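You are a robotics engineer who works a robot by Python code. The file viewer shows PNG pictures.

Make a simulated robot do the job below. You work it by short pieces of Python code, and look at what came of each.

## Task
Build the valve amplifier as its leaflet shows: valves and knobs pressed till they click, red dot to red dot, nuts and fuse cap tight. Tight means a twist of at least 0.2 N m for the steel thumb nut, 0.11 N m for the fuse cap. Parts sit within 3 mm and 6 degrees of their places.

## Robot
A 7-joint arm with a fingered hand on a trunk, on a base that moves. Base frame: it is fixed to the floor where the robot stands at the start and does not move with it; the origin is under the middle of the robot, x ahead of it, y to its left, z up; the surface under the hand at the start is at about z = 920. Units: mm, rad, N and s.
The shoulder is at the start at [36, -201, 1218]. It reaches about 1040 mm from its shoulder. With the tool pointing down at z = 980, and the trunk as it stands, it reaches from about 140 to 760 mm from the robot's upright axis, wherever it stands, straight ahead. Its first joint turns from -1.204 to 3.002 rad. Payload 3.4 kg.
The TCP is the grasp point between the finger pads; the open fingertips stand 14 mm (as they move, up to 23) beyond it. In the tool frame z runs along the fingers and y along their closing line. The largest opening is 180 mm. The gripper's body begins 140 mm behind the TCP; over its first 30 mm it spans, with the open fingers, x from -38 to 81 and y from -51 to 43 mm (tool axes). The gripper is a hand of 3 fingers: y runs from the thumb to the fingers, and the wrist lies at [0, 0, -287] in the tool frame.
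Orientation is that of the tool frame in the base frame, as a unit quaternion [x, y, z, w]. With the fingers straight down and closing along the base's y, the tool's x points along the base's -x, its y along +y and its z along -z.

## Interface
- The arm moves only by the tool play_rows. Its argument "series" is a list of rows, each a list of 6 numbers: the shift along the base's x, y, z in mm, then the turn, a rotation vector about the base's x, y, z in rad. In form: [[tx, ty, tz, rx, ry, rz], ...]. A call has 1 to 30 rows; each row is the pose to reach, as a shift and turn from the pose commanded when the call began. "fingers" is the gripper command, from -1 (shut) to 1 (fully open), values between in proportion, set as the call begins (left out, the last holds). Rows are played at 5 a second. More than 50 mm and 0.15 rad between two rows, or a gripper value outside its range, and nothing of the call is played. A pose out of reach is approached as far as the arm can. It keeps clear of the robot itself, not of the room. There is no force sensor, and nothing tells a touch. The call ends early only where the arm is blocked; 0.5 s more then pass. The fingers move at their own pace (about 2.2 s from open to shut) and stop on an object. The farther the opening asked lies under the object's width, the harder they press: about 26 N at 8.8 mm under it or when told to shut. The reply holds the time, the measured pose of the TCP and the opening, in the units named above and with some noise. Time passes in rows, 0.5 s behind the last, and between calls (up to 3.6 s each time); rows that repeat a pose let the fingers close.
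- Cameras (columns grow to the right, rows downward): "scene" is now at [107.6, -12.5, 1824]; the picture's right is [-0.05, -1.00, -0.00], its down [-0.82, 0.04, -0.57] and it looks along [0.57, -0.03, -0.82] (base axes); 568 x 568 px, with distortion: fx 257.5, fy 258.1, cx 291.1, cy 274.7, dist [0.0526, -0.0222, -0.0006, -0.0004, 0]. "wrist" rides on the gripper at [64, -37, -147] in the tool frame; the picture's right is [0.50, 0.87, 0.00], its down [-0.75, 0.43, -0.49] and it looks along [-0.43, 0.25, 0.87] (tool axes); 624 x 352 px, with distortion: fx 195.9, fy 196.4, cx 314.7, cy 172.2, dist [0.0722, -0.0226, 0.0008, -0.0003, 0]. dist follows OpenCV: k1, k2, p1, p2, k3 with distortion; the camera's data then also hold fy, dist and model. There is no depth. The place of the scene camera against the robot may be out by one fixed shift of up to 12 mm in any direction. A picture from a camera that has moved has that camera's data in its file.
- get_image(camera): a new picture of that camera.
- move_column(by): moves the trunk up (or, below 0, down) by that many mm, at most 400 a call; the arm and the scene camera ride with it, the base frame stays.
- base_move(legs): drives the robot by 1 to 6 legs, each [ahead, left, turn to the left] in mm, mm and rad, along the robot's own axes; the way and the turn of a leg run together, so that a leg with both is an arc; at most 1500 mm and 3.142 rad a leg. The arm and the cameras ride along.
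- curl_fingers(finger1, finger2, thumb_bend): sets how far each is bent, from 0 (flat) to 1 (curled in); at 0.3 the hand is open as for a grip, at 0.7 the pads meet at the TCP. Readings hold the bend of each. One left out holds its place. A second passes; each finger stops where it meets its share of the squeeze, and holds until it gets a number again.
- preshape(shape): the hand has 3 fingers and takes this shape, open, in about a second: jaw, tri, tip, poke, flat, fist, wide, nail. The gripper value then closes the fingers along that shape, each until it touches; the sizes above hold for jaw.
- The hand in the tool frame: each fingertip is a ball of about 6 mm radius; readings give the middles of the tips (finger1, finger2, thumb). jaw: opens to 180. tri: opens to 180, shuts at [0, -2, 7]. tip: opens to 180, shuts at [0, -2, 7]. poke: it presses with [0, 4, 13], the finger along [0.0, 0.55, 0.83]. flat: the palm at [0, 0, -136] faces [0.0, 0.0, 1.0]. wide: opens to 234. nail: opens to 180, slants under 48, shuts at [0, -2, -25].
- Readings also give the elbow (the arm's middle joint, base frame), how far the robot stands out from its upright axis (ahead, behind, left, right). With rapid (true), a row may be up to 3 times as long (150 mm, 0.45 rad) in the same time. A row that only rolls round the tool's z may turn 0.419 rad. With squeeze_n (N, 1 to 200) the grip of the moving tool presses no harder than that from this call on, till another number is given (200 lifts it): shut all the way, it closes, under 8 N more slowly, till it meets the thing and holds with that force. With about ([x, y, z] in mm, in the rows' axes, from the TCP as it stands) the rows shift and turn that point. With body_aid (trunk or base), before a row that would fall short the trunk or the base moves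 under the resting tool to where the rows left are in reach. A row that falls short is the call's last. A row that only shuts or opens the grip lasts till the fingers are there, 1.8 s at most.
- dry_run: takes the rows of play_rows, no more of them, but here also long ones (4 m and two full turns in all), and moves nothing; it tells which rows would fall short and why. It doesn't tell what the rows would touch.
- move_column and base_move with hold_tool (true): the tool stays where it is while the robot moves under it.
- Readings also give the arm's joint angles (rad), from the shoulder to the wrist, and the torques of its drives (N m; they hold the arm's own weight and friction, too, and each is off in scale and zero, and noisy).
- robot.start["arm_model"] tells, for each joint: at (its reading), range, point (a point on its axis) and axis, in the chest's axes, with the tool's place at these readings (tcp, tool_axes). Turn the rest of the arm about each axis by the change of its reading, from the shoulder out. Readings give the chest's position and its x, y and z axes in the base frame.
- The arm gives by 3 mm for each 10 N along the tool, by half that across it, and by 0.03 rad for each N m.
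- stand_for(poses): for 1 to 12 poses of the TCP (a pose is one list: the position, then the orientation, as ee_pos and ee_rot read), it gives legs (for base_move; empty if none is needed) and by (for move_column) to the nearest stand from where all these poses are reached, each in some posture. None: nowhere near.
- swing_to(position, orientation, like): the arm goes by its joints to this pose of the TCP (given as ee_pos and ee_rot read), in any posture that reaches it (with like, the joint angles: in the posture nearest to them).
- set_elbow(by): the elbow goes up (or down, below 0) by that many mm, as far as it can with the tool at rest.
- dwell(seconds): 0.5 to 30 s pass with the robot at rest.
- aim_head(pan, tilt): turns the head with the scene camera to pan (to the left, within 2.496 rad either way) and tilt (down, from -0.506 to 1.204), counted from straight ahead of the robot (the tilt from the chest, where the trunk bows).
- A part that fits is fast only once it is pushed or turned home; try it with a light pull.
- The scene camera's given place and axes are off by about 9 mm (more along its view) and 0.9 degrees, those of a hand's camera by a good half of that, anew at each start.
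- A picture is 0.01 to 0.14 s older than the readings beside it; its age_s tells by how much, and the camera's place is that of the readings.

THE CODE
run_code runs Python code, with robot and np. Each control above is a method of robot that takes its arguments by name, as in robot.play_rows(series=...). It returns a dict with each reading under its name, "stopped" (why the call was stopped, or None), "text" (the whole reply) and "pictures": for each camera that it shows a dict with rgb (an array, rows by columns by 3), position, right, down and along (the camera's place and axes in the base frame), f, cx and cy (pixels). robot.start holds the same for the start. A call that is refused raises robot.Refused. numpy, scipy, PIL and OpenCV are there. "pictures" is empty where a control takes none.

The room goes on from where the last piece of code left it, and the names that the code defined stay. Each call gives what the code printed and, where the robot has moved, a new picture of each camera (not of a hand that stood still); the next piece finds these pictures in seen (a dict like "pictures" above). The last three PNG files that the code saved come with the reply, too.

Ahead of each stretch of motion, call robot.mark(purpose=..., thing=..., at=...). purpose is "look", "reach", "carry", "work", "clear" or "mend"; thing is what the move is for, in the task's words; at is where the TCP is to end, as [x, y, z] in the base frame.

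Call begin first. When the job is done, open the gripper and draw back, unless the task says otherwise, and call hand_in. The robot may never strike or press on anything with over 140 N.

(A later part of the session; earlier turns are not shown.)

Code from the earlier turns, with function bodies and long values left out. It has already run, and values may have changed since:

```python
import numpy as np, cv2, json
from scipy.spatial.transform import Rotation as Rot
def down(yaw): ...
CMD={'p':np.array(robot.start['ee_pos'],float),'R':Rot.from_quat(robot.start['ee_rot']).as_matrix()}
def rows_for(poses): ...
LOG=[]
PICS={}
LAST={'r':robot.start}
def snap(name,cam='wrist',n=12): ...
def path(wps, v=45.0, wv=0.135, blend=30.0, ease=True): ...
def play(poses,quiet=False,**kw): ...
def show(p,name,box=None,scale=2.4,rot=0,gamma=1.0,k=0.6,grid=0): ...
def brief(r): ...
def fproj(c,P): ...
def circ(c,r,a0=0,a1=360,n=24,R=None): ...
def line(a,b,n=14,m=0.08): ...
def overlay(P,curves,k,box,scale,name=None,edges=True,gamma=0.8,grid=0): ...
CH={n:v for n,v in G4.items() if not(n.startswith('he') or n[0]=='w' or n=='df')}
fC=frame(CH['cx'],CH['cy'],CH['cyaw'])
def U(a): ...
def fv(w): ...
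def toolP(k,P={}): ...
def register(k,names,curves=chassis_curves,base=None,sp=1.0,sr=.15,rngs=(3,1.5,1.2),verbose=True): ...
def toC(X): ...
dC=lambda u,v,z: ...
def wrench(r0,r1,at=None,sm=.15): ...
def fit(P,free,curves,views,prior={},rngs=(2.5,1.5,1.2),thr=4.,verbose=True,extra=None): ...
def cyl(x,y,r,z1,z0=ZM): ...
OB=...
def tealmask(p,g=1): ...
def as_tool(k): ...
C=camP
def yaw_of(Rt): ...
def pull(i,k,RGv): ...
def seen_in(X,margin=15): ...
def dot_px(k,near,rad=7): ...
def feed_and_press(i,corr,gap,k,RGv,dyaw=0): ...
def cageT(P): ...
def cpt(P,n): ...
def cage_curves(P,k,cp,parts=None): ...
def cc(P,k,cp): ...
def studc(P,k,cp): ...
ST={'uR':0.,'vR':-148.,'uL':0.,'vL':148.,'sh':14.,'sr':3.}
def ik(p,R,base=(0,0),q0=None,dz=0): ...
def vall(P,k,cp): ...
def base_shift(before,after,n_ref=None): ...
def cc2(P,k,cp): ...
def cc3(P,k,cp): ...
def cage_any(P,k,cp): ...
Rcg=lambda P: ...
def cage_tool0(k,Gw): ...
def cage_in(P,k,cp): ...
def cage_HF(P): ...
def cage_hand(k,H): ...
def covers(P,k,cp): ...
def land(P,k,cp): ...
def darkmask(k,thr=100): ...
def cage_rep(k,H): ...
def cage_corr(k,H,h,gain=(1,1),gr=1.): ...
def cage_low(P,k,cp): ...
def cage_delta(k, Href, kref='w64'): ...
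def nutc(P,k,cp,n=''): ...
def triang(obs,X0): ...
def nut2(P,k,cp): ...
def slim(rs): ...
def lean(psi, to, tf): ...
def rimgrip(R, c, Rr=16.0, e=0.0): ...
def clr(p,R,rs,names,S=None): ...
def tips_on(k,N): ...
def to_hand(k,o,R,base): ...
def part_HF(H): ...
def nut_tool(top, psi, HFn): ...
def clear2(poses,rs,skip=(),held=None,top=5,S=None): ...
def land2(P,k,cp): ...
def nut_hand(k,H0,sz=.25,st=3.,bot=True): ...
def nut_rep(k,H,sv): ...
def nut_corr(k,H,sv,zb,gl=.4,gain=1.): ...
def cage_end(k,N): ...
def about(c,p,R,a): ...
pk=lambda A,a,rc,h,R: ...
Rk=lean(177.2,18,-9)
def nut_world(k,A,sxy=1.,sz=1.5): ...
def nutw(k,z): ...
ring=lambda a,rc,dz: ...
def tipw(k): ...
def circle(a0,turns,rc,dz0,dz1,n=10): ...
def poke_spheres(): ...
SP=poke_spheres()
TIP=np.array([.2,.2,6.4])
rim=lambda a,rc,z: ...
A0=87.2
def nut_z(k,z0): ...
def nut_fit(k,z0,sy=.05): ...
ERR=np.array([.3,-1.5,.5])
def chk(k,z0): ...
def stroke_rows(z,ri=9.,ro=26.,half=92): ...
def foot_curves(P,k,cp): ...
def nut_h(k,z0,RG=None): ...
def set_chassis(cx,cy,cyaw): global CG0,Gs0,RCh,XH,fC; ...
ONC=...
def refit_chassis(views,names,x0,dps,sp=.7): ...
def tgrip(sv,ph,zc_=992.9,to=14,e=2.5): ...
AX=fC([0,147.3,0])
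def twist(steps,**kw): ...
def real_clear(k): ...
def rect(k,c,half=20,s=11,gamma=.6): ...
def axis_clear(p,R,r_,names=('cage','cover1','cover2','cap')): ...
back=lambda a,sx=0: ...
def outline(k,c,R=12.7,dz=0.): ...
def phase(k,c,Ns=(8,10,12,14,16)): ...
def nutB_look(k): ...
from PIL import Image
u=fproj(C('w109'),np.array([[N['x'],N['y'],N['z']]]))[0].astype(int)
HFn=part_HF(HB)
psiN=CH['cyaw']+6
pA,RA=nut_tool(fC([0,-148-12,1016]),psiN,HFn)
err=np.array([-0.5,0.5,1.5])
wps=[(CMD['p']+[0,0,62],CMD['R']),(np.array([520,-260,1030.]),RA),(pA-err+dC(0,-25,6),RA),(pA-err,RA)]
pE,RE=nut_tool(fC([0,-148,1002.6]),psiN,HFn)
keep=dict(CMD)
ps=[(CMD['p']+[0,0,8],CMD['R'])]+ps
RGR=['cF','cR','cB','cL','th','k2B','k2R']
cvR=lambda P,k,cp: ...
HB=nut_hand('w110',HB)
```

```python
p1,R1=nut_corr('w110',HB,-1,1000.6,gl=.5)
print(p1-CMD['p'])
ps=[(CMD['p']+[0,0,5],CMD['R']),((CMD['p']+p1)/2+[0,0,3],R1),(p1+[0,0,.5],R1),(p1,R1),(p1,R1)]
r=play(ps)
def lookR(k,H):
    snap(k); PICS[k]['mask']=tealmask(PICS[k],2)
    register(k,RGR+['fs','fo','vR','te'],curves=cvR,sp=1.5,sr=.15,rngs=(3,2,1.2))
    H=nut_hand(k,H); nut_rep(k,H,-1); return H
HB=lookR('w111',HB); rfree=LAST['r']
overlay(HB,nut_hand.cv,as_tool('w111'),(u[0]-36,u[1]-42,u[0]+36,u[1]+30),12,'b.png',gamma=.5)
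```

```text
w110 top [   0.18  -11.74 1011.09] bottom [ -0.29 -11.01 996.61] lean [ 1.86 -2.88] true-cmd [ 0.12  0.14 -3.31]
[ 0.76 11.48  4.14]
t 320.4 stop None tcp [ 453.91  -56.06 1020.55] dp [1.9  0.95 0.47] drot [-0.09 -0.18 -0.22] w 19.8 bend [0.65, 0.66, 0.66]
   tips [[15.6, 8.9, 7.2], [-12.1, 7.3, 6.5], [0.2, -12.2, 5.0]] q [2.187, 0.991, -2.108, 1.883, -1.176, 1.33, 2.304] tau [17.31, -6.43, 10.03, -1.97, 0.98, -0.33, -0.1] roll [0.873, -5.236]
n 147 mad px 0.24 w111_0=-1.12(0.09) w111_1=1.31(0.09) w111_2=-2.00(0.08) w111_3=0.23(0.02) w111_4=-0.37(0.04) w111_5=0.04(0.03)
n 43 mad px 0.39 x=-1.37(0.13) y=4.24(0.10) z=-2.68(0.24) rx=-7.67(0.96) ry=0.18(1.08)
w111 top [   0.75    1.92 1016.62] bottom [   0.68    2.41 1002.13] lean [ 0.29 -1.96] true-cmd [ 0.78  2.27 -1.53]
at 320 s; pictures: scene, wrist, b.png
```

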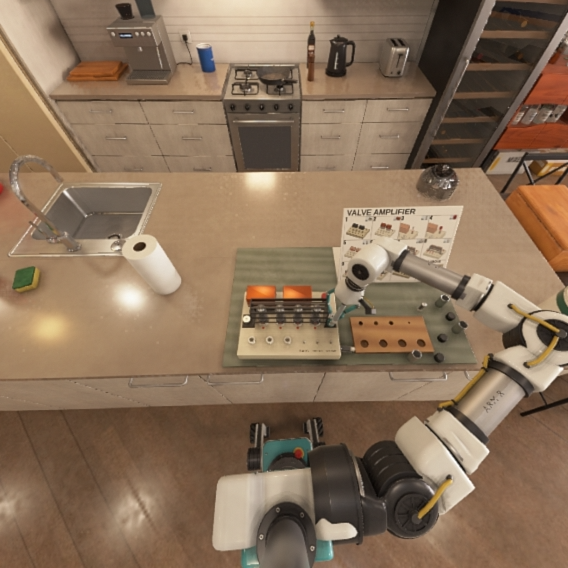

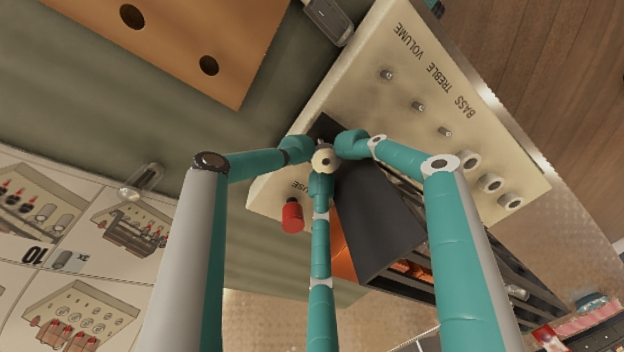

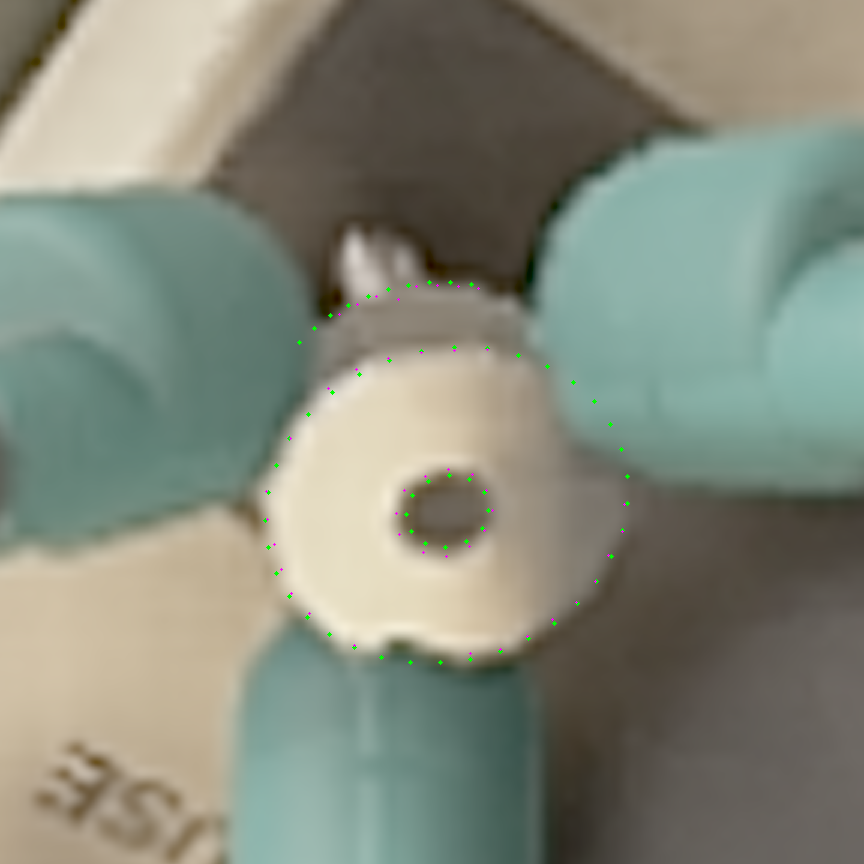

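```python
print(ST)
def stc(P,k,cp):
    c=fC([P['u'],P['v'],983]); az=np.degrees(np.arctan2(*(cp-c)[[1,0]]))
    return {'b':circ(c,3,az-90,az+90,9),'l':line(c+3*U(az+90),c+3*U(az+90)+[0,0,15],8),'r':line(c+3*U(az-90),c+3*U(az-90)+[0,0,15],8)}
overlay({'u':0,'v':-148},stc,'w111',(u[0]-20,u[1]-32,u[0]+16,u[1]+4),24,'b.png',gamma=.5,edges=False)
```

```text
{'uR': 0.0, 'vR': -148.0, 'uL': 0.0, 'vL': 148.0, 'sh': 14.0, 'sr': 3.0}
at 320 s; pictures: b.png
```

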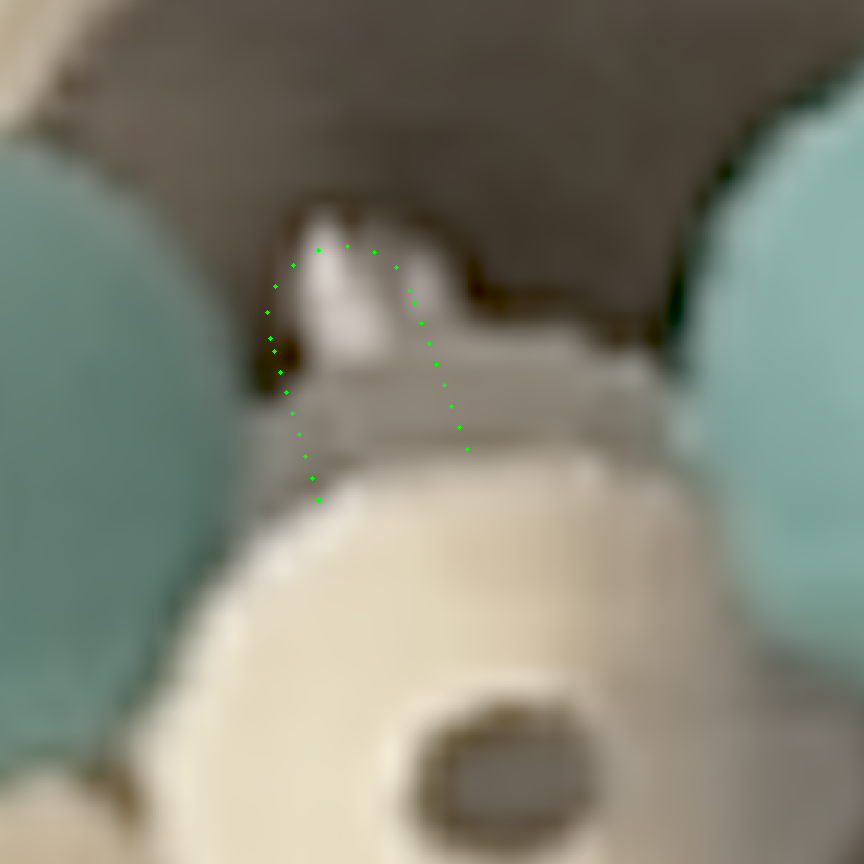

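```python
p1,R1=nut_corr('w111',HB,-1,999.5,gl=.4); p1=p1+dC(-.3,.8,0)
r=play([(p1,R1)]*3)
HB=lookR('w112',HB); rfree=LAST['r']
overlay({'u':-.3,'v':-147.2},stc,'w112',(u[0]-20,u[1]-32,u[0]+16,u[1]+4),24,'b.png',gamma=.5,edges=False)
```

```text
w111 top [   0.75    1.92 1016.62] bottom [   0.68    2.41 1002.13] lean [ 0.29 -1.96] true-cmd [ 0.78  2.27 -1.53]
t 321.6 stop None tcp [ 450.17  -58.53 1017.49] dp [-0.73 -0.28 -0.03] drot [ 0.22  0.1  -0.13] w 19.8 bend [0.65, 0.66, 0.66]
   tips [[15.2, 8.9, 6.7], [-13.2, 7.6, 4.6], [0.2, -12.2, 5.0]] q [2.185, 0.991, -2.112, 1.888, -1.183, 1.332, 2.309] tau [17.72, -6.27, 10.21, -1.97, 0.95, -0.27, -0.06] roll [0.698, -5.236]
n 143 mad px 0.20 w112_0=0.82(0.08) w112_1=2.63(0.09) w112_2=-1.25(0.08) w112_3=0.26(0.02) w112_4=-0.47(0.04) w112_5=-0.02(0.03)
n 44 mad px 0.38 x=-1.03(0.13) y=4.09(0.10) z=-2.87(0.24) rx=-5.88(0.97) ry=2.45(1.02)
w112 top [  -0.62    0.56 1014.07] bottom [ -1.33   1.32 999.61] lean [ 2.81 -3.03] true-cmd [ 0.1   2.36 -1.28]
at 322 s; pictures: scene, wrist, b.png
```

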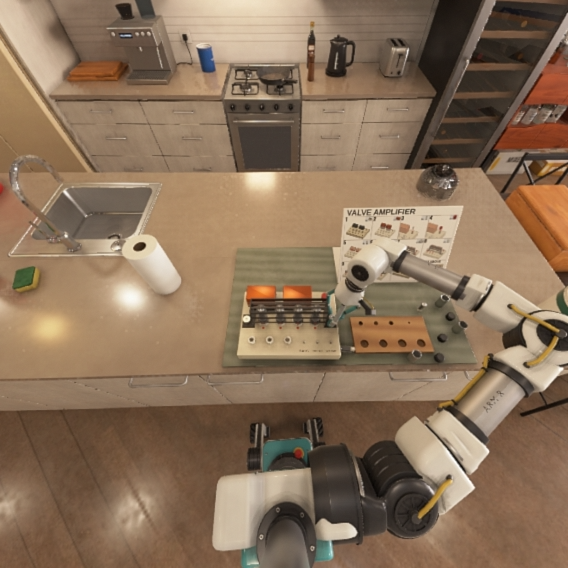

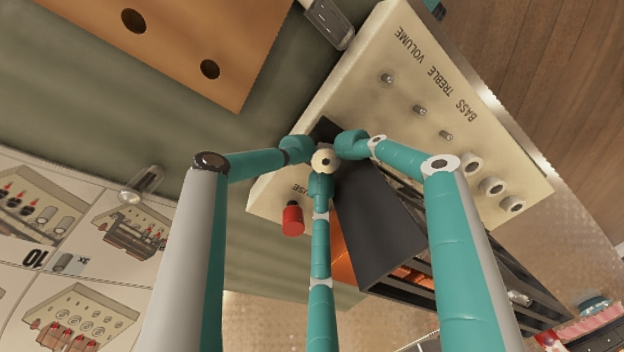

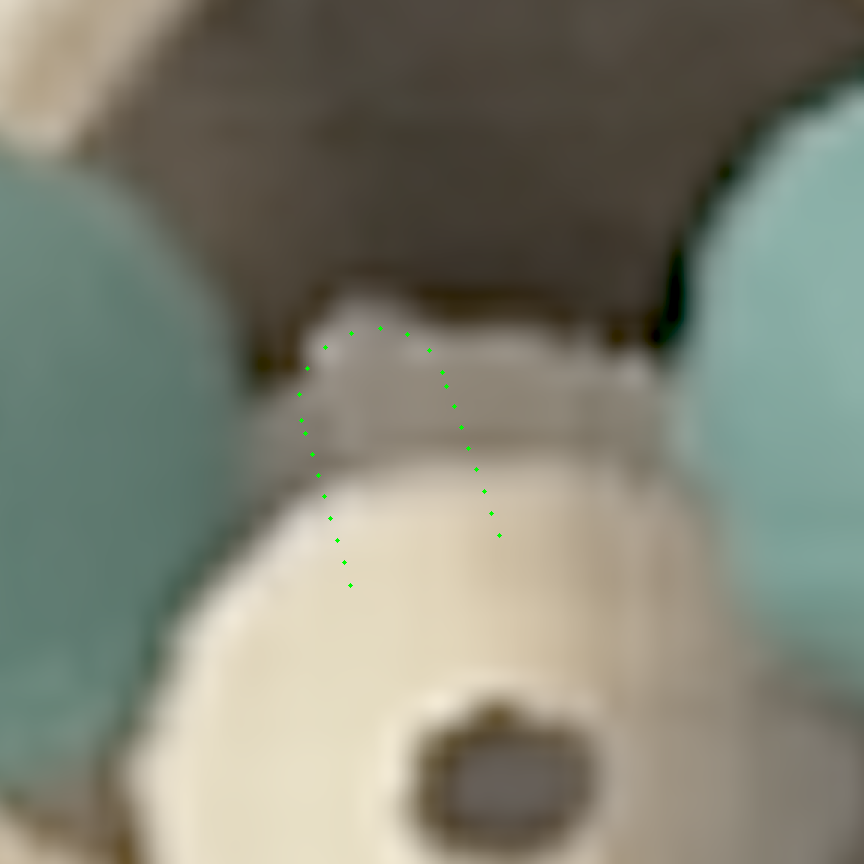

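```python
HB={**HB,'rx':-7.5,'ry':.8}
p0=CMD['p']+dC(.5,-.2,0); R1=CMD['R']
r=play([(p0-[0,0,z],R1) for z in (1.5,4,6.5,8,8)])
print(wrench(rfree,r,fC([0,-148,1000]))[0])
HB=lookR('w113',HB)
overlay(HB,nut_hand.cv,as_tool('w113'),(u[0]-36,u[1]-42,u[0]+36,u[1]+30),12,'b.png',gamma=.5)
```

```text
t 323.2 stop None tcp [ 452.35  -57.85 1009.65] dp [0.97 0.63 0.13] drot [ 0.25 -0.01 -0.13] w 19.3 bend [0.65, 0.66, 0.67]
   tips [[14.4, 8.3, 6.3], [-13.2, 7.6, 4.6], [-0.1, -12.0, 6.1]] q [2.171, 0.991, -2.115, 1.89, -1.194, 1.318, 2.311] tau [17.66, -6.5, 9.87, -2.23, 0.74, -0.12, -0.08] roll [0.698, -5.236]
[-0.15  0.73  0.34  0.01 -0.01 -0.02]
n 140 mad px 0.21 w113_0=-0.59(0.08) w113_1=2.41(0.09) w113_2=-1.07(0.07) w113_3=0.23(0.02) w113_4=-0.35(0.04) w113_5=-0.02(0.03)
n 43 mad px 0.34 x=-0.77(0.12) y=3.85(0.11) z=-3.03(0.24) rx=-3.54(0.90) ry=3.05(1.23)
w113 top [   0.39    0.87 1006.2 ] bottom [ -0.54   2.21 991.79] lean [ 3.66 -5.3 ] true-cmd [ 0.37  3.04 -0.95]
at 323 s; pictures: scene, wrist, b.png
```

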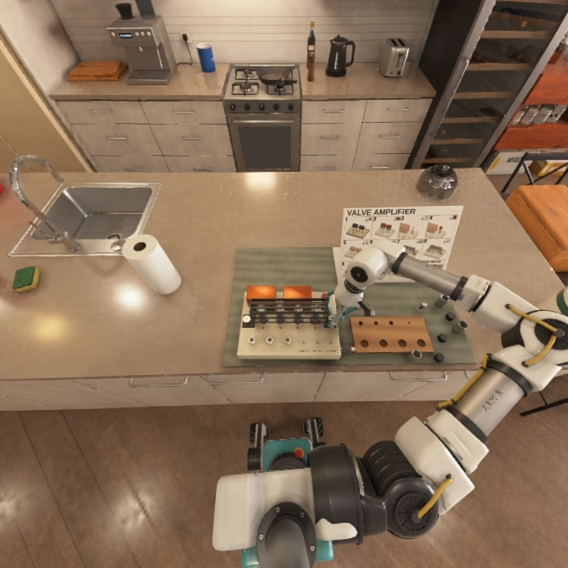

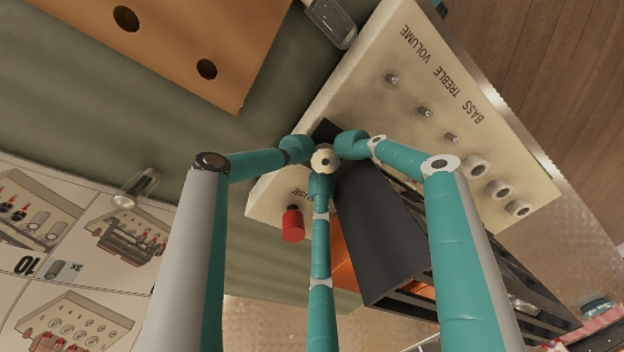

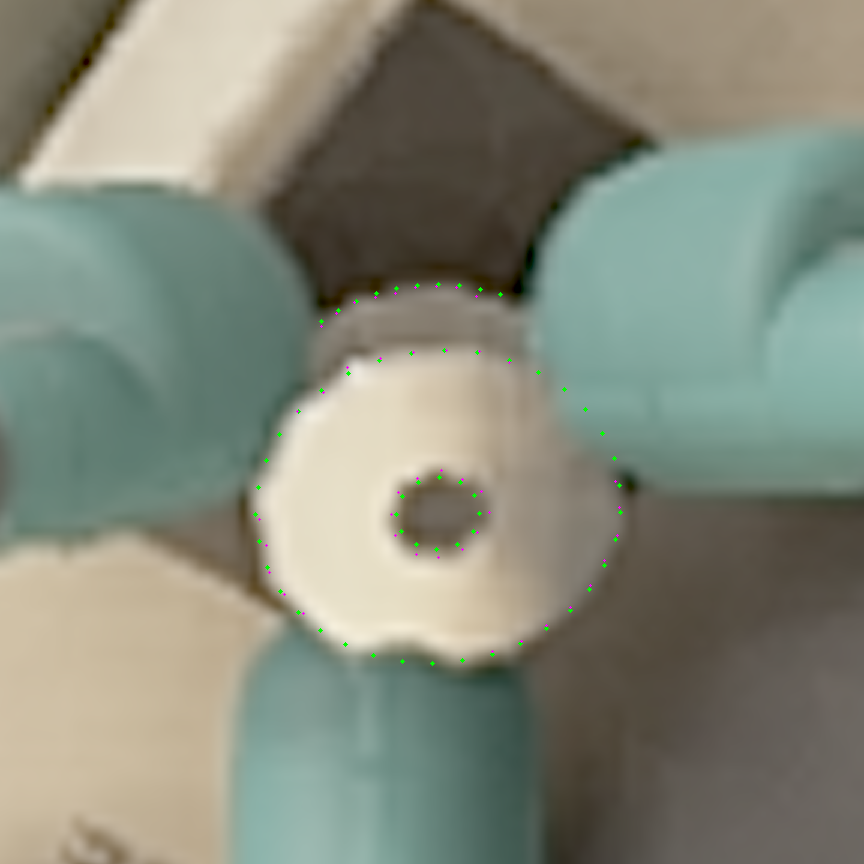

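```python
p0=CMD['p']+dC(0,-.4,0); R1=CMD['R']
r=play([(p0-[0,0,z],R1) for z in (2.5,5,6.5,6.5)])
print(wrench(rfree,r,fC([0,-148,1000]))[0])
HB=lookR('w114',{**HB,'rx':-7,'ry':1})
overlay(HB,nut_hand.cv,as_tool('w114'),(u[0]-36,u[1]-42,u[0]+36,u[1]+30),12,'b.png',gamma=.5)
```

```text
t 324.6 stop None tcp [ 451.67  -57.51 1003.31] dp [0.32 1.37 0.29] drot [-0.15  0.09 -0.1 ] w 19.7 bend [0.65, 0.66, 0.67]
   tips [[16.4, 10.7, 7.5], [-12.2, 9.1, 5.5], [0.3, -11.5, 5.6]] q [2.161, 0.988, -2.119, 1.89, -1.206, 1.311, 2.314] tau [17.76, -5.15, 9.11, -2.2, 0.1, 0.21, -0.08] roll [0.698, -5.236]
[-0.51  2.86  1.39  0.    0.04 -0.02]
n 138 mad px 0.20 w114_0=0.08(0.08) w114_1=2.20(0.09) w114_2=-1.65(0.06) w114_3=0.15(0.02) w114_4=-0.34(0.04) w114_5=-0.05(0.03)
n 46 mad px 0.31 x=-1.12(0.13) y=5.40(0.09) z=-3.18(0.24) rx=-8.41(0.86) ry=1.22(1.04)
w114 top [ -0.13   2.49 999.34] bottom [ -0.48   2.53 984.84] lean [ 1.4  -0.18] true-cmd [ 0.4   3.57 -1.36]
at 325 s; pictures: scene, wrist, b.png
```

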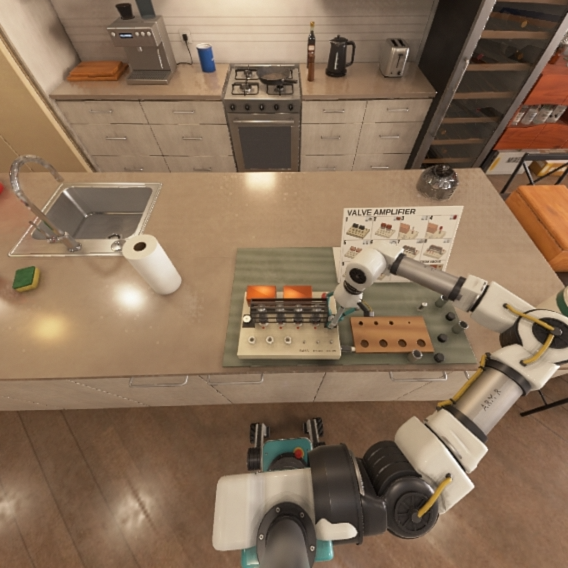

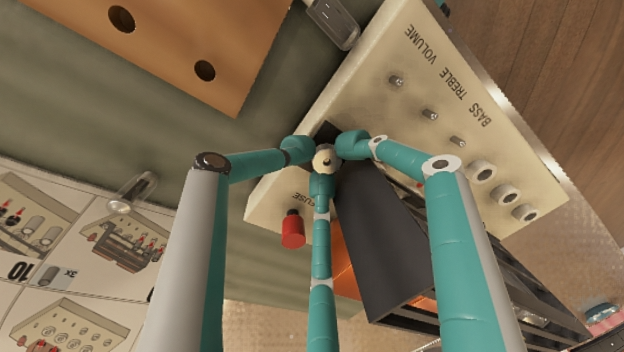

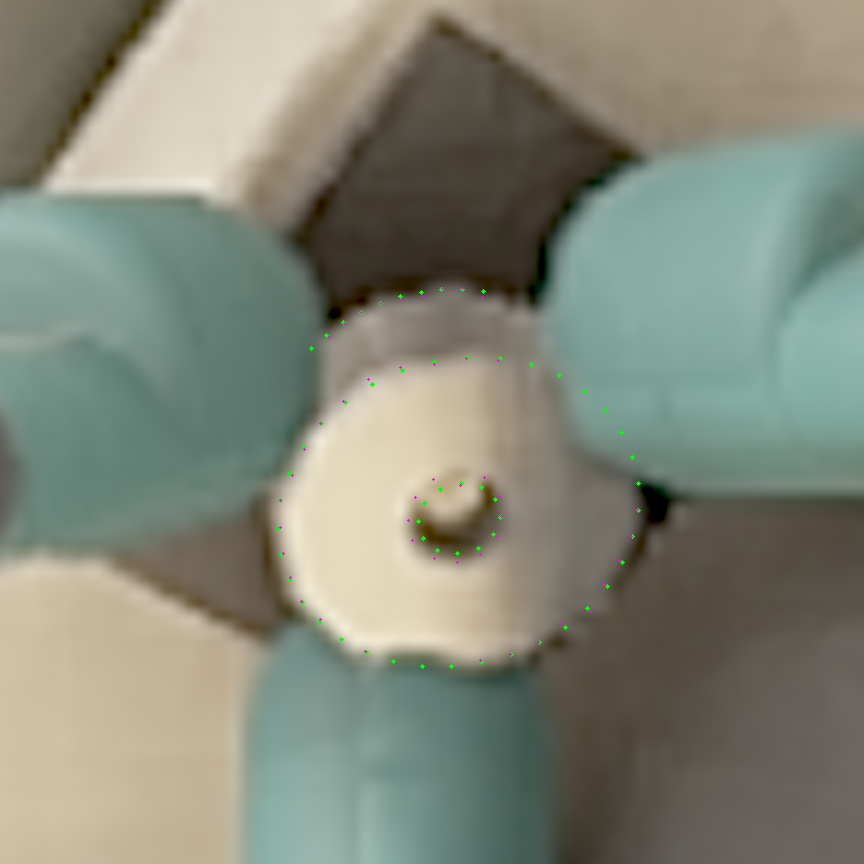

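```python
tl=[]
for k in ['w73','w74','w75','w76','w77','w78','w113','w114']:
    a=show(PICS[k],None,(u[0]-28,u[1]-32,u[0]+28,u[1]+24),6,gamma=.6); cv2.putText(a,k+' %.1f w%.0f'%(PICS[k]['read']['ee_pos'][2],PICS[k]['read']['width']),(5,20),0,.6,(255,255,0),2); tl.append(a)
    print(k,PICS[k]['read']['ee_pos'],PICS[k]['cmd'][0],PICS[k].get('dp'),PICS[k]['read']['fingertips'])
Image.fromarray(np.vstack([np.hstack(tl[:4]),np.hstack(tl[4:])])).save('a.png')
```

```text
w73 [318.6, -209.3, 948.2] [ 319.85 -210.26  947.19] [ 0.33  0.36 -1.3  -0.25 -0.03 -0.06] [[13.8, 9.7, 7.5], [-12.0, 9.0, 7.2], [-0.5, -15.1, 5.9]]
w74 [464.8, 256.5, 1019.0] [ 464.56  256.34 1017.85] [ 0.08 -0.9  -0.62  0.09  0.02 -0.24] [[14.3, 6.6, 6.6], [-13.3, 7.1, 6.2], [-0.3, -15.7, 6.0]]
w75 [461.7, 242.9, 1016.3] [ 461.4   244.58 1015.07] [ 0.11  0.22 -0.17  0.03  0.17 -0.13] [[14.3, 6.6, 6.6], [-13.3, 7.1, 6.2], [-0.3, -15.7, 6.0]]
w76 [461.4, 244.0, 1007.3] [ 461.53  245.08 1007.07] [ 0.22 -1.55 -1.14  0.    0.21 -0.17] [[14.3, 6.6, 6.6], [-13.3, 7.1, 6.2], [-0.3, -15.7, 6.0]]
w77 [461.5, 241.7, 1002.5] [ 461.84  245.36 1002.57] [ 0.53  0.07 -0.78 -0.09  0.06 -0.19] [[13.8, 8.2, 5.7], [-13.5, 8.6, 7.1], [-0.2, -15.6, 5.7]]
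w78 [461.3, 241.8, 1002.1] [461.76 243.76 999.57] [ 0.98 -1.46 -0.26 -0.01  0.11 -0.12] [[13.8, 8.2, 5.7], [-13.5, 8.6, 7.1], [-0.2, -15.6, 5.7]]
w113 [450.1, -57.6, 1008.7] [ 451.38  -58.49 1009.52] [-0.59  2.41 -1.07  0.23 -0.35 -0.02] [[14.4, 8.3, 6.3], [-13.2, 7.6, 4.6], [-0.1, -12.0, 6.1]]
w114 [450.8, -58.1, 1003.1] [ 451.35  -58.88 1003.02] [ 0.08  2.2  -1.65  0.15 -0.34 -0.05] [[16.4, 10.7, 7.5], [-12.2, 9.1, 5.5], [0.3, -11.5, 5.6]]
at 325 s; pictures: a.png
```

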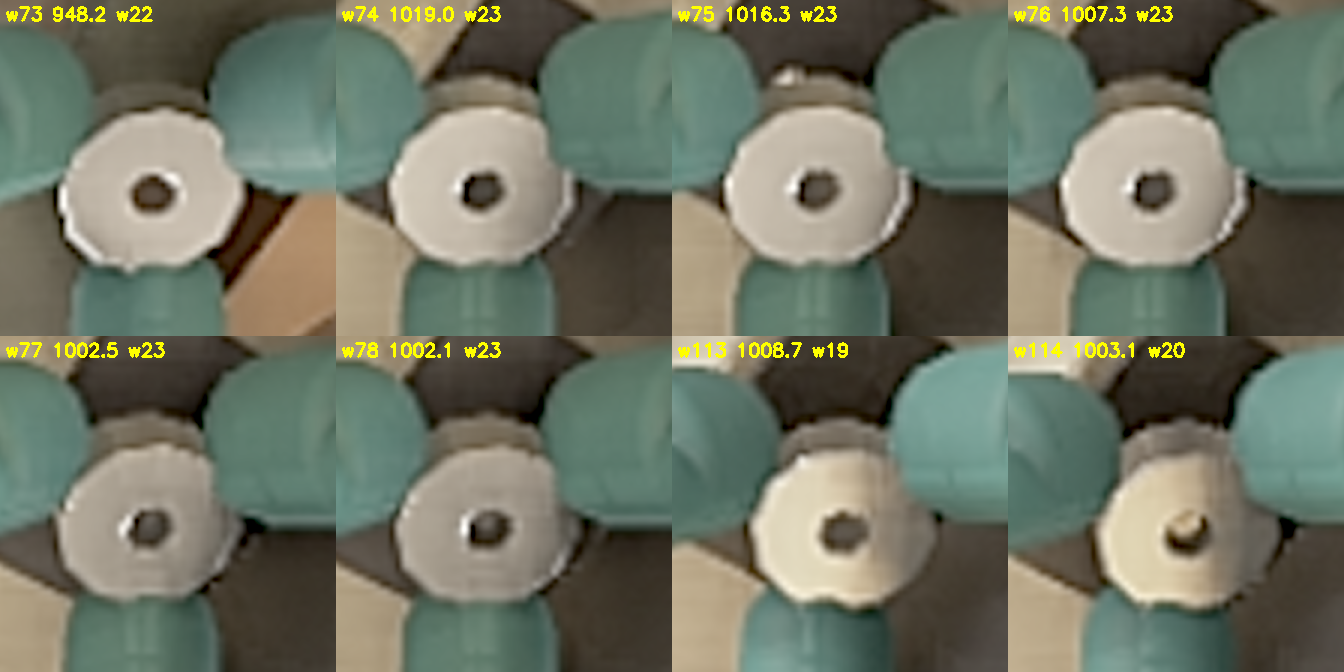

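```python
tl=[]
for k in ['w79','w82','w86','w90','w93','w95','w97','w98','w101','w103','w104','w114']:
    if k not in PICS: continue
    c=fC([0,147.5,1000]) if k!='w114' else fC([0,-147,1000])
    uu=fproj(C(k),c[None])[0].astype(int)
    a=show(PICS[k],None,(uu[0]-28,uu[1]-28,uu[0]+28,uu[1]+28),6,gamma=.8); cv2.putText(a,k+' t%.0f'%(PICS[k]['read']['t']),(5,20),0,.6,(255,255,0),2); tl.append(a)
while len(tl)%4: tl.append(tl[0]*0)
Image.fromarray(np.vstack([np.hstack(tl[i:i+4]) for i in range(0,len(tl),4)])).save('a.png')
```

```text
at 325 s; pictures: a.png
```

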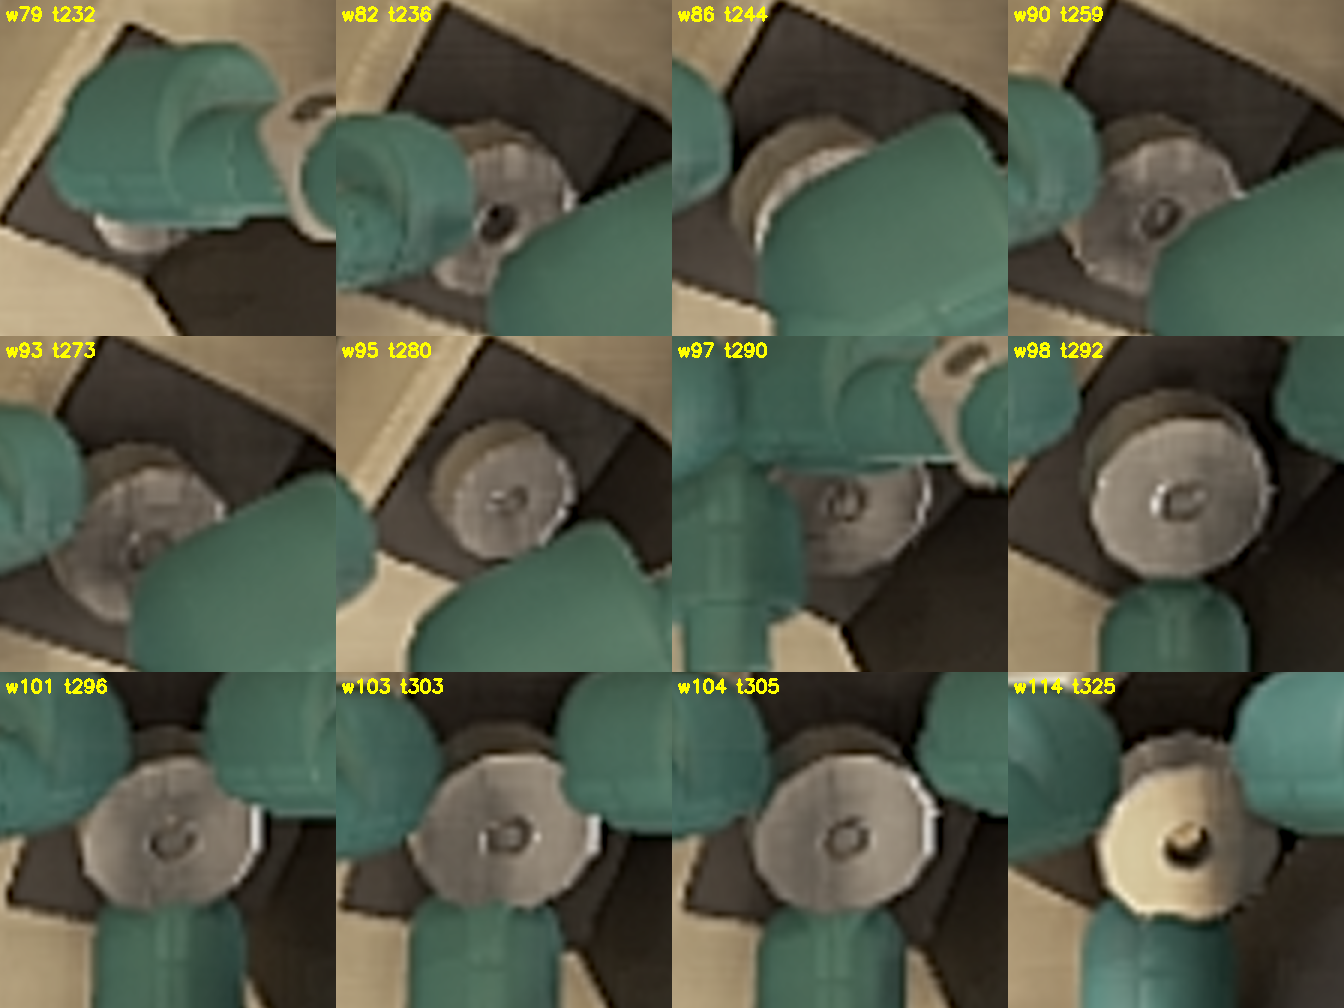

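```python
p0=CMD['p']+dC(0,1.3,0); R1=CMD['R']
r=play([(p0-[0,0,z],R1) for z in (1.5,3,3,3)])
print(wrench(rfree,r,fC([0,-148,1000]))[0])
HB=lookR('w115',{**HB,'z':-2.5,'rx':-9,'ry':0})
overlay(HB,nut_hand.cv,as_tool('w115'),(u[0]-36,u[1]-42,u[0]+36,u[1]+30),12,'b.png',gamma=.5)
```

```text
t 326.0 stop None tcp [ 451.65  -57.31 1002.89] dp [0.21 0.28 2.87] drot [-0.14  0.03 -0.14] w 20.0 bend [0.65, 0.66, 0.67]
   tips [[15.9, 10.4, 5.6], [-12.2, 9.1, 5.5], [0.4, -11.8, 6.0]] q [2.159, 0.986, -2.119, 1.89, -1.208, 1.309, 2.316] tau [15.38, -6.85, 8.17, -2.03, 0.16, -0.1, -0.06] roll [0.698, -5.236]
[-0.74  0.58  5.6   0.02 -0.01 -0.01]
n 138 mad px 0.22 w115_0=0.14(0.08) w115_1=2.28(0.08) w115_2=-1.78(0.07) w115_3=0.18(0.02) w115_4=-0.35(0.04) w115_5=-0.05(0.03)
n 44 mad px 0.33 x=-1.18(0.13) y=5.17(0.09) z=-2.60(0.24) rx=-8.92(0.85) ry=1.61(1.04)
w115 top [ -0.13   2.46 999.33] bottom [ -0.56   2.38 984.84] lean [1.67 0.32] true-cmd [0.35 2.56 1.09]
at 326 s; pictures: scene, wrist, b.png
```

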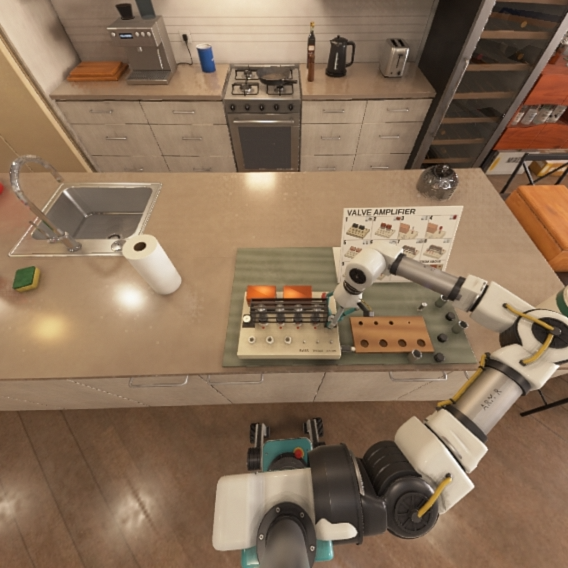

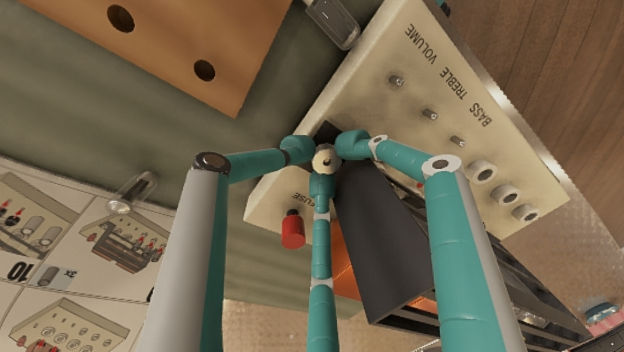

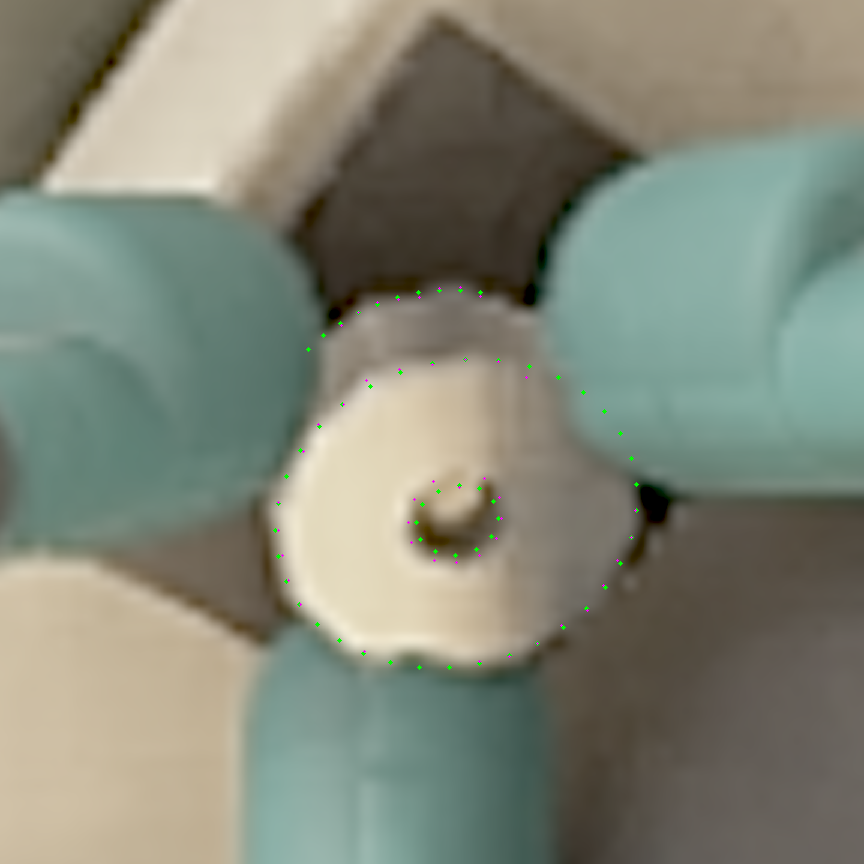

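```python
print(Rk,yaw_of(Rk),ERR,A0,TIP,AX,SP.shape)
RkL=Rk.copy(); print(np.degrees(Rot.from_matrix(down(yaw_of(Rk)).T@Rk).as_rotvec()))
for dps in (0,5,6):
  for tf in (-9,9): print(dps,tf,np.abs(lean(CH['cyaw']+180+dps,18,tf)-Rk).max().round(3),np.abs(lean(CH['cyaw']+180-dps,18,tf)-Rk).max().round(3))
real_clear('w115')
for k in ['w80','w82','w90','w93']: print(k,PICS[k]['read']['fingertips'],PICS[k]['read']['bend'],PICS[k]['read']['joint angles'])
print([ (l['t'],l['shape'],l['ee_pos']) for l in LOG if 225<l['t']<295])
```

```text
[[ 0.99 -0.07  0.14]
 [-0.02 -0.95 -0.31]
 [ 0.15  0.31 -0.94]] 178.61625055156276 [ 0.3 -1.5  0.5] 87.2 [0.2 0.2 6.4] [470.65 242.57   0.  ] (143, 4)
[-18.11   8.78   1.4 ]
0 -9 0.02 0.02
0 9 0.313 0.313
5 -9 0.067 0.105
5 9 0.308 0.338
6 -9 0.084 0.123
6 9 0.308 0.343
finger axis to cage [16.5, 10.4, 39.8]
w80 [[12.5, 7.2, -40.3], [-11.8, 5.8, -40.9], [0.0, 7.4, 6.8]] [0.74, 0.74, 0.7] [2.012, -0.246, -1.88, 1.011, -1.134, 1.752, -0.36]
w82 [[13.9, 8.0, -46.3], [-13.0, 8.0, -46.0], [-0.3, 1.9, 6.4]] [0.74, 0.74, 0.7] [2.059, -0.113, -1.934, 1.356, -1.248, 1.573, -0.175]
w90 [[13.9, 8.0, -46.3], [-13.0, 8.0, -46.0], [-0.3, -2.6, 8.4]] [0.74, 0.74, 0.7] [2.035, -0.113, -1.93, 1.356, -1.267, 1.576, -0.169]
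w93 [[13.9, 8.0, -46.3], [-13.0, 8.0, -46.0], [-0.1, -1.6, 8.9]] [0.74, 0.74, 0.7] [2.025, -0.113, -1.925, 1.356, -1.276, 1.578, -0.164]
[(226.1, 'jaw', [461.7, 242.9, 1016.3]), (227.1, 'jaw', [461.4, 244.0, 1007.3]), (227.9, 'jaw', [461.5, 241.7, 1002.5]), (228.8, 'jaw', [461.3, 241.8, 1002.1]), (229.9, 'jaw', [461.3, 241.8, 1002.0]), (232.3, 'jaw', [465.5, 307.2, 1051.3]), (233.9, 'poke', [465.5, 307.2, 1051.4]), (235.0, 'poke', [461.3, 261.0, 1013.8]), (236.4, 'poke', [460.4, 262.2, 1012.5]), (238.1, 'poke', [462.8, 260.0, 1014.1]), (239.1, 'poke', [461.6, 253.6, 1018.5]), (242.3, 'poke', [460.1, 250.9, 1011.8]), (243.8, 'poke', [462.0, 269.3, 1004.2]), (245.5, 'poke', [457.7, 260.9, 1003.5]), (248.5, 'poke', [460.4, 259.6, 1003.0]), (253.9, 'poke', [460.7, 255.6, 1003.0]), (259.3, 'poke', [460.7, 258.7, 1005.0]), (264.7, 'poke', [459.1, 257.5, 1002.7]), (267.7, 'poke', [459.3, 258.3, 1000.0]), (273.1, 'poke', [461.9, 259.4, 1001.8]), (278.4, 'poke', [456.0, 255.5, 998.7]), (279.9, 'poke', [466.5, 302.9, 1051.9]), (280.8, 'jaw', [466.1, 303.0, 1051.8]), (283.8, 'jaw', [468.2, 251.4, 1017.7]), (285.0, 'jaw', [470.0, 247.5, 998.1]), (290.0, 'jaw', [469.1, 254.5, 998.0]), (291.6, 'jaw', [469.3, 245.0, 1001.3]), (293.2, 'jaw', [468.0, 246.0, 998.6]), (294.2, 'jaw', [469.0, 245.3, 998.6])]
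at 326 s; pictures: none, as the robot has not moved
```

```python
AX=fC([-.3,-147.,0]); A0=CH['cyaw']-90; ERR=np.array([.3,1.8,-1.0]); OB['nutL']=cyl(*fC([0,147.5,0])[:2],13,998.5); ONC['nutL']=(0,147.5,13,998.5)
keep=dict(CMD)
for tf in (9,0,-9):
    Rk=lean(CH['cyaw'],18,tf); rows=stroke_rows(997,ri=8)
    CMD['p'],CMD['R']=rows[-1]
    print('tf',tf); clear2(rows,None,skip=('mat','studR'),S=SP,top=6)
    print(ik(rows[3][0],Rk,(-15,134),LAST['r']['joint angles']) if True else '')
CMD.update(keep)
```

```text
tf 9
clear [('cagefeet', (7.7, 11)), ('cage', (8.1, 11)), ('chassis', (11.2, 11)), ('cap', (37.1, 11)), ('shaft2', (37.8, 7)), ('cover2', (55.8, 11))]
(array([ 2.19,  1.6 , -2.06,  1.25, -1.27,  1.58,  1.31]), np.float64(0.01220909255297473))
tf 0
clear [('cagefeet', (7.6, 0)), ('cage', (8.5, 7)), ('chassis', (11.1, 0)), ('cap', (29.3, 11)), ('shaft2', (37.8, 7)), ('cover2', (52.8, 11))]
(array([ 2.19,  1.46, -2.16,  1.1 , -1.21,  1.68,  1.28]), np.float64(0.02126285504880285))
tf -9
clear [('cagefeet', (7.6, 11)), ('cage', (8.0, 7)), ('chassis', (11.1, 11)), ('cap', (21.3, 11)), ('shaft2', (37.8, 7)), ('cover2', (49.9, 11))]
(array([ 2.14,  1.31, -2.25,  0.93, -1.13,  1.77,  1.23]), np.float64(0.038289191538049876))
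at 326 s; pictures: none, as the robot has not moved
```

```python
Rk=lean(CH['cyaw'],18,9)
robot.mark(purpose='work',thing='thumb nut',at=list(map(float,CMD['p'])))
c_=fC([0,-147,1000])-np.array([.35,2.5,0])
p0,R0_=CMD['p'].copy(),CMD['R'].copy()
r=play([about(c_,p0+[0,0,.6],R0_,a) for a in (-4,-8,-12)])
print(wrench(rfree,r,fC([0,-148,1000]))[0])
robot.mark(purpose='clear',thing='thumb nut',at=list(map(float,fC([0,-210,1052]))))
p1,R1=CMD['p'].copy(),CMD['R'].copy()
ps=[(p1+[0,0,1],R1),(p1+[0,0,2],R1),(p1+dC(0,-1,6),R1)]
keep=dict(CMD); CMD['p']=ps[-1][0]
ps+=path([(p1+dC(0,-8,26),R1),(fC([0,-210,1052]),Rk)],v=30,blend=12)
CMD.update(keep)
m=clear2(ps,22,skip=('mat','studR','cagefeet'),top=4); assert m>1
r=play(ps,fingers=fv(32))
snap('w116'); PICS['w116']['mask']=tealmask(PICS['w116'],2)
```

```text
t 327.2 stop None tcp [ 452.17  -56.96 1002.19] dp [1.59 0.82 1.57] drot [-0.22  0.07 -0.05] w 20.0 bend [0.65, 0.66, 0.67]
   tips [[15.9, 10.4, 5.6], [-12.2, 9.1, 5.5], [0.4, -11.8, 6.0]] q [2.178, 0.997, -2.129, 1.922, -1.232, 1.286, 2.545] tau [15.59, -7.48, 8.17, -1.05, 0.63, -0.39, -0.01] roll [0.524, -5.585]
[-0.23 -1.6   6.32  0.04  0.01  0.05]
clear [('chassis', (5.4, 0)), ('cage', (5.7, 1)), ('cap', (21.0, 0)), ('shaft2', (34.3, 0))]
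t 330.0 stop None tcp [ 446.09 -110.62 1053.42] dp [-0.02  3.26  1.42] drot [-0.13  0.08 -0.32] w 31.7 bend [0.63, 0.63, 0.63]
   tips [[20.0, 10.9, 6.6], [-18.9, 10.9, 8.5], [-0.3, -22.2, 7.3]] q [2.279, 1.3, -2.079, 1.997, -1.243, 1.3, 2.288] tau [12.87, -9.98, 9.98, -1.72, 0.98, -0.46, -0.1] roll [0.698, -5.236]
at 330 s; pictures: scene, wrist
```

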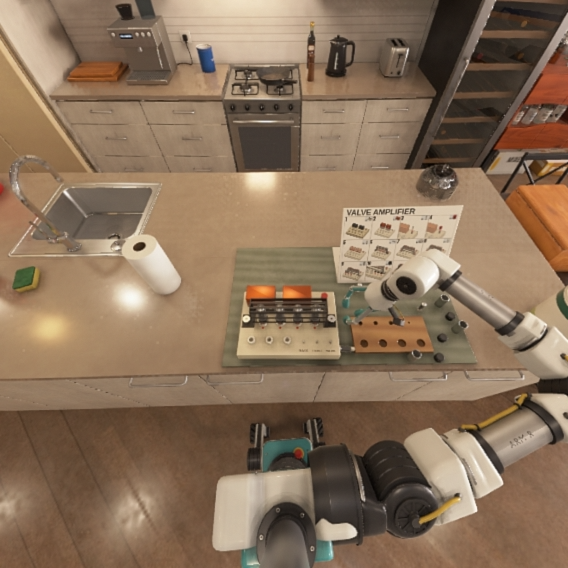

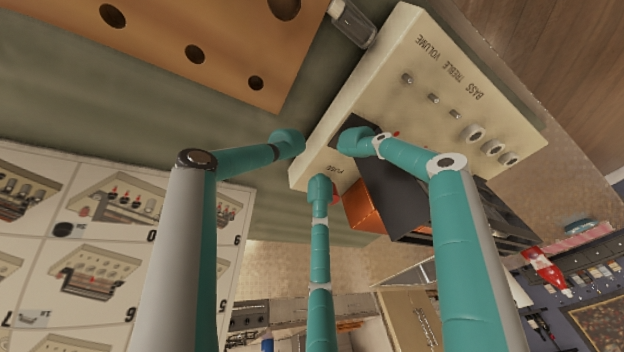

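```python
print(LAST['r']['elbow'],LAST['r']['stands out'])
print([k for k in PICS if k[0]=='s'])
snap('s116',cam='scene')
k0=[k for k in PICS if k[0]=='s'][0]
a=show(PICS[k0],None,(300,140,568,420),3,grid=20); b=show(PICS['s116'],None,(300,140,568,420),3,grid=20)
Image.fromarray(np.hstack([a,b])).save('a.png')
```

```text
[131.3, -432.9, 1294.8] [513.0, 263.0, 257.0, 649.0]
['s0', 's1', 's2', 's3', 's4', 's4b', 's7', 's8', 's20', 's51', 's60', 's65', 's67', 's69', 's70', 's80', 's81', 's87', 's95', 's107', 's109', 's110']
at 330 s; pictures: a.png
```

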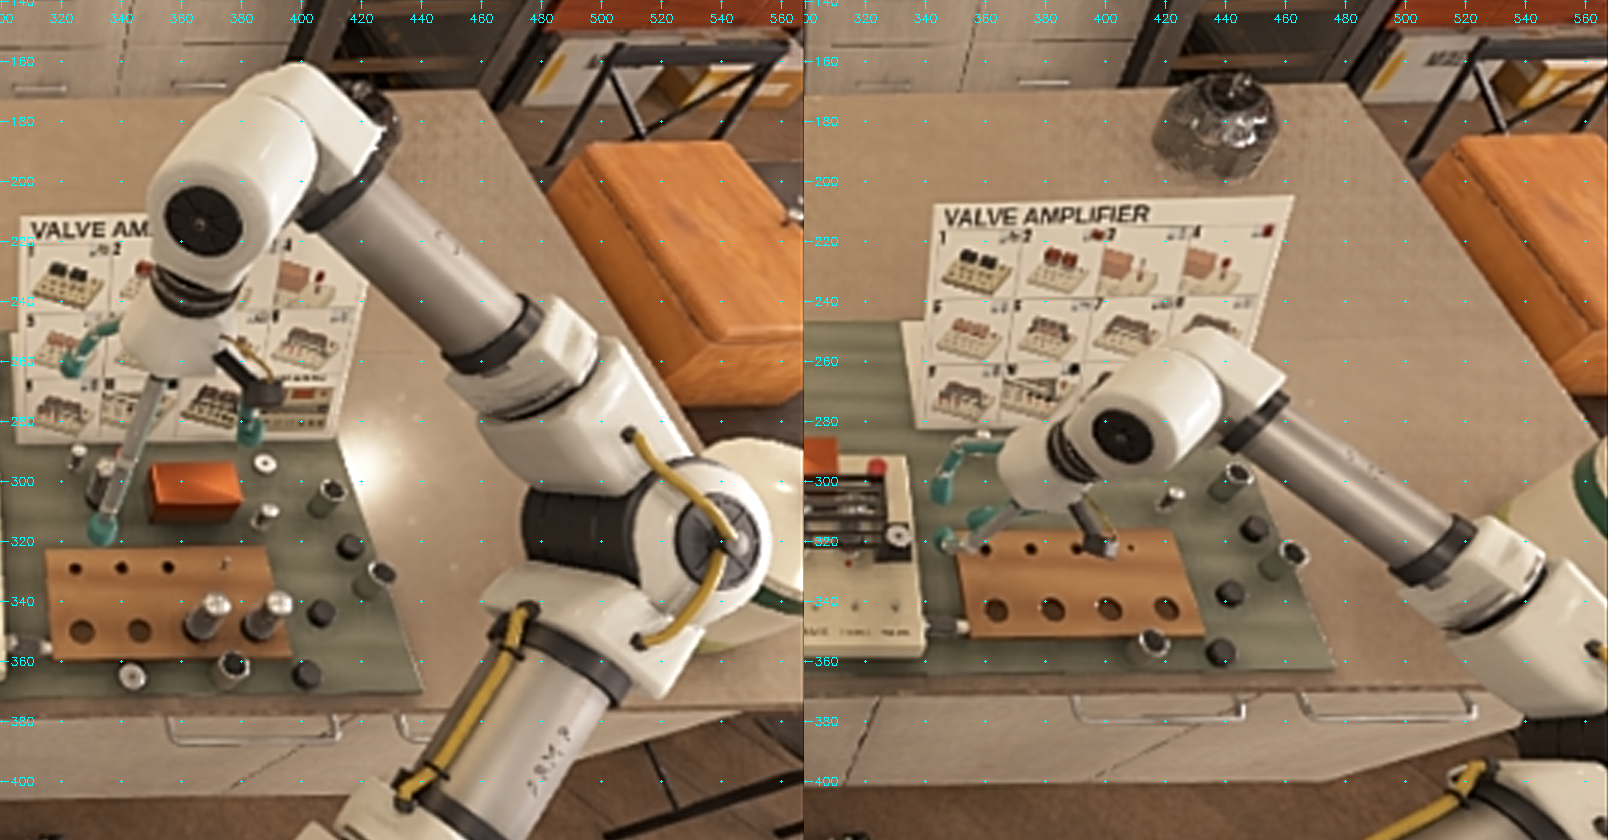

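```python
robot.mark(purpose='reach',thing='thumb nut',at=list(map(float,rim(A0+92,24,997)[0])))
r=robot.preshape(shape='poke'); LAST['r']=r; brief(r)
ERR=np.array([.3,2.0,-0.5])
ps=path([rim(A0+50,34,1006),rim(A0+75,27,997)],v=30,blend=12)
m=clear2(ps,None,skip=('mat','studR'),S=SP,top=4); assert m>3
r=play(ps+[ps[-1]])
snap('w117'); PICS['w117']['mask']=tealmask(PICS['w117'],2); rfree=LAST['r']
q=nut_h('w117',1002,RGR)
print('tip',toC(tipw('w117')),'true-cmd',toolP('w117')[0]-CMD['p'])
uu=fproj(C('w117'),np.array([[q['x'],q['y'],q['z']]]))[0].astype(int)
overlay(q,nutc,'w117',(uu[0]-36,uu[1]-36,uu[0]+36,uu[1]+36),10,'a.png')
```

```text
t 331.6 stop None tcp [ 446.36 -110.64 1053.26] dp [0.24 3.24 1.26] drot [ 0.01  0.1  -0.33] w 0.0 bend [0.74, 0.75, 0.7]
   tips [[11.8, 7.4, -41.3], [-10.8, 6.1, -41.4], [-0.2, 7.1, 6.7]] q [2.278, 1.302, -2.079, 1.995, -1.241, 1.3, 2.285] tau [13.23, -9.69, 10.01, -1.55, 0.86, -0.43, -0.05] roll None
clear [('cagefeet', (7.2, 3)), ('chassis', (10.7, 3)), ('cage', (15.7, 3)), ('cap', (37.9, 3))]
t 332.9 stop None tcp [ 476.12  -62.05 1002.86] dp [ 1.67  1.84 -0.62] drot [-0.19  0.14 -0.2 ] w 0.0 bend [0.74, 0.74, 0.7]
   tips [[13.5, 7.4, -45.5], [-13.9, 8.1, -47.4], [0.5, 0.2, 7.5]] q [2.169, 1.145, -2.126, 1.97, -1.286, 1.114, 2.367] tau [15.31, -6.61, 10.01, -1.09, 0.77, -0.48, -0.01] roll [0.698, -5.411]
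w117 nut top [  -1.34 -147.06 1001.54] [-0.33  1.75 -0.37  0.06 -0.13 -0.17] {'fsRf': 0.17, 'fsRb': -0.15, 'vRb': 0.03, 'foR': -0.02, 'teR': 0.15}
tip [  26.6  -152.01  995.42] true-cmd [ 1.34  3.59 -0.99]
at 333 s; pictures: scene, wrist, a.png
```

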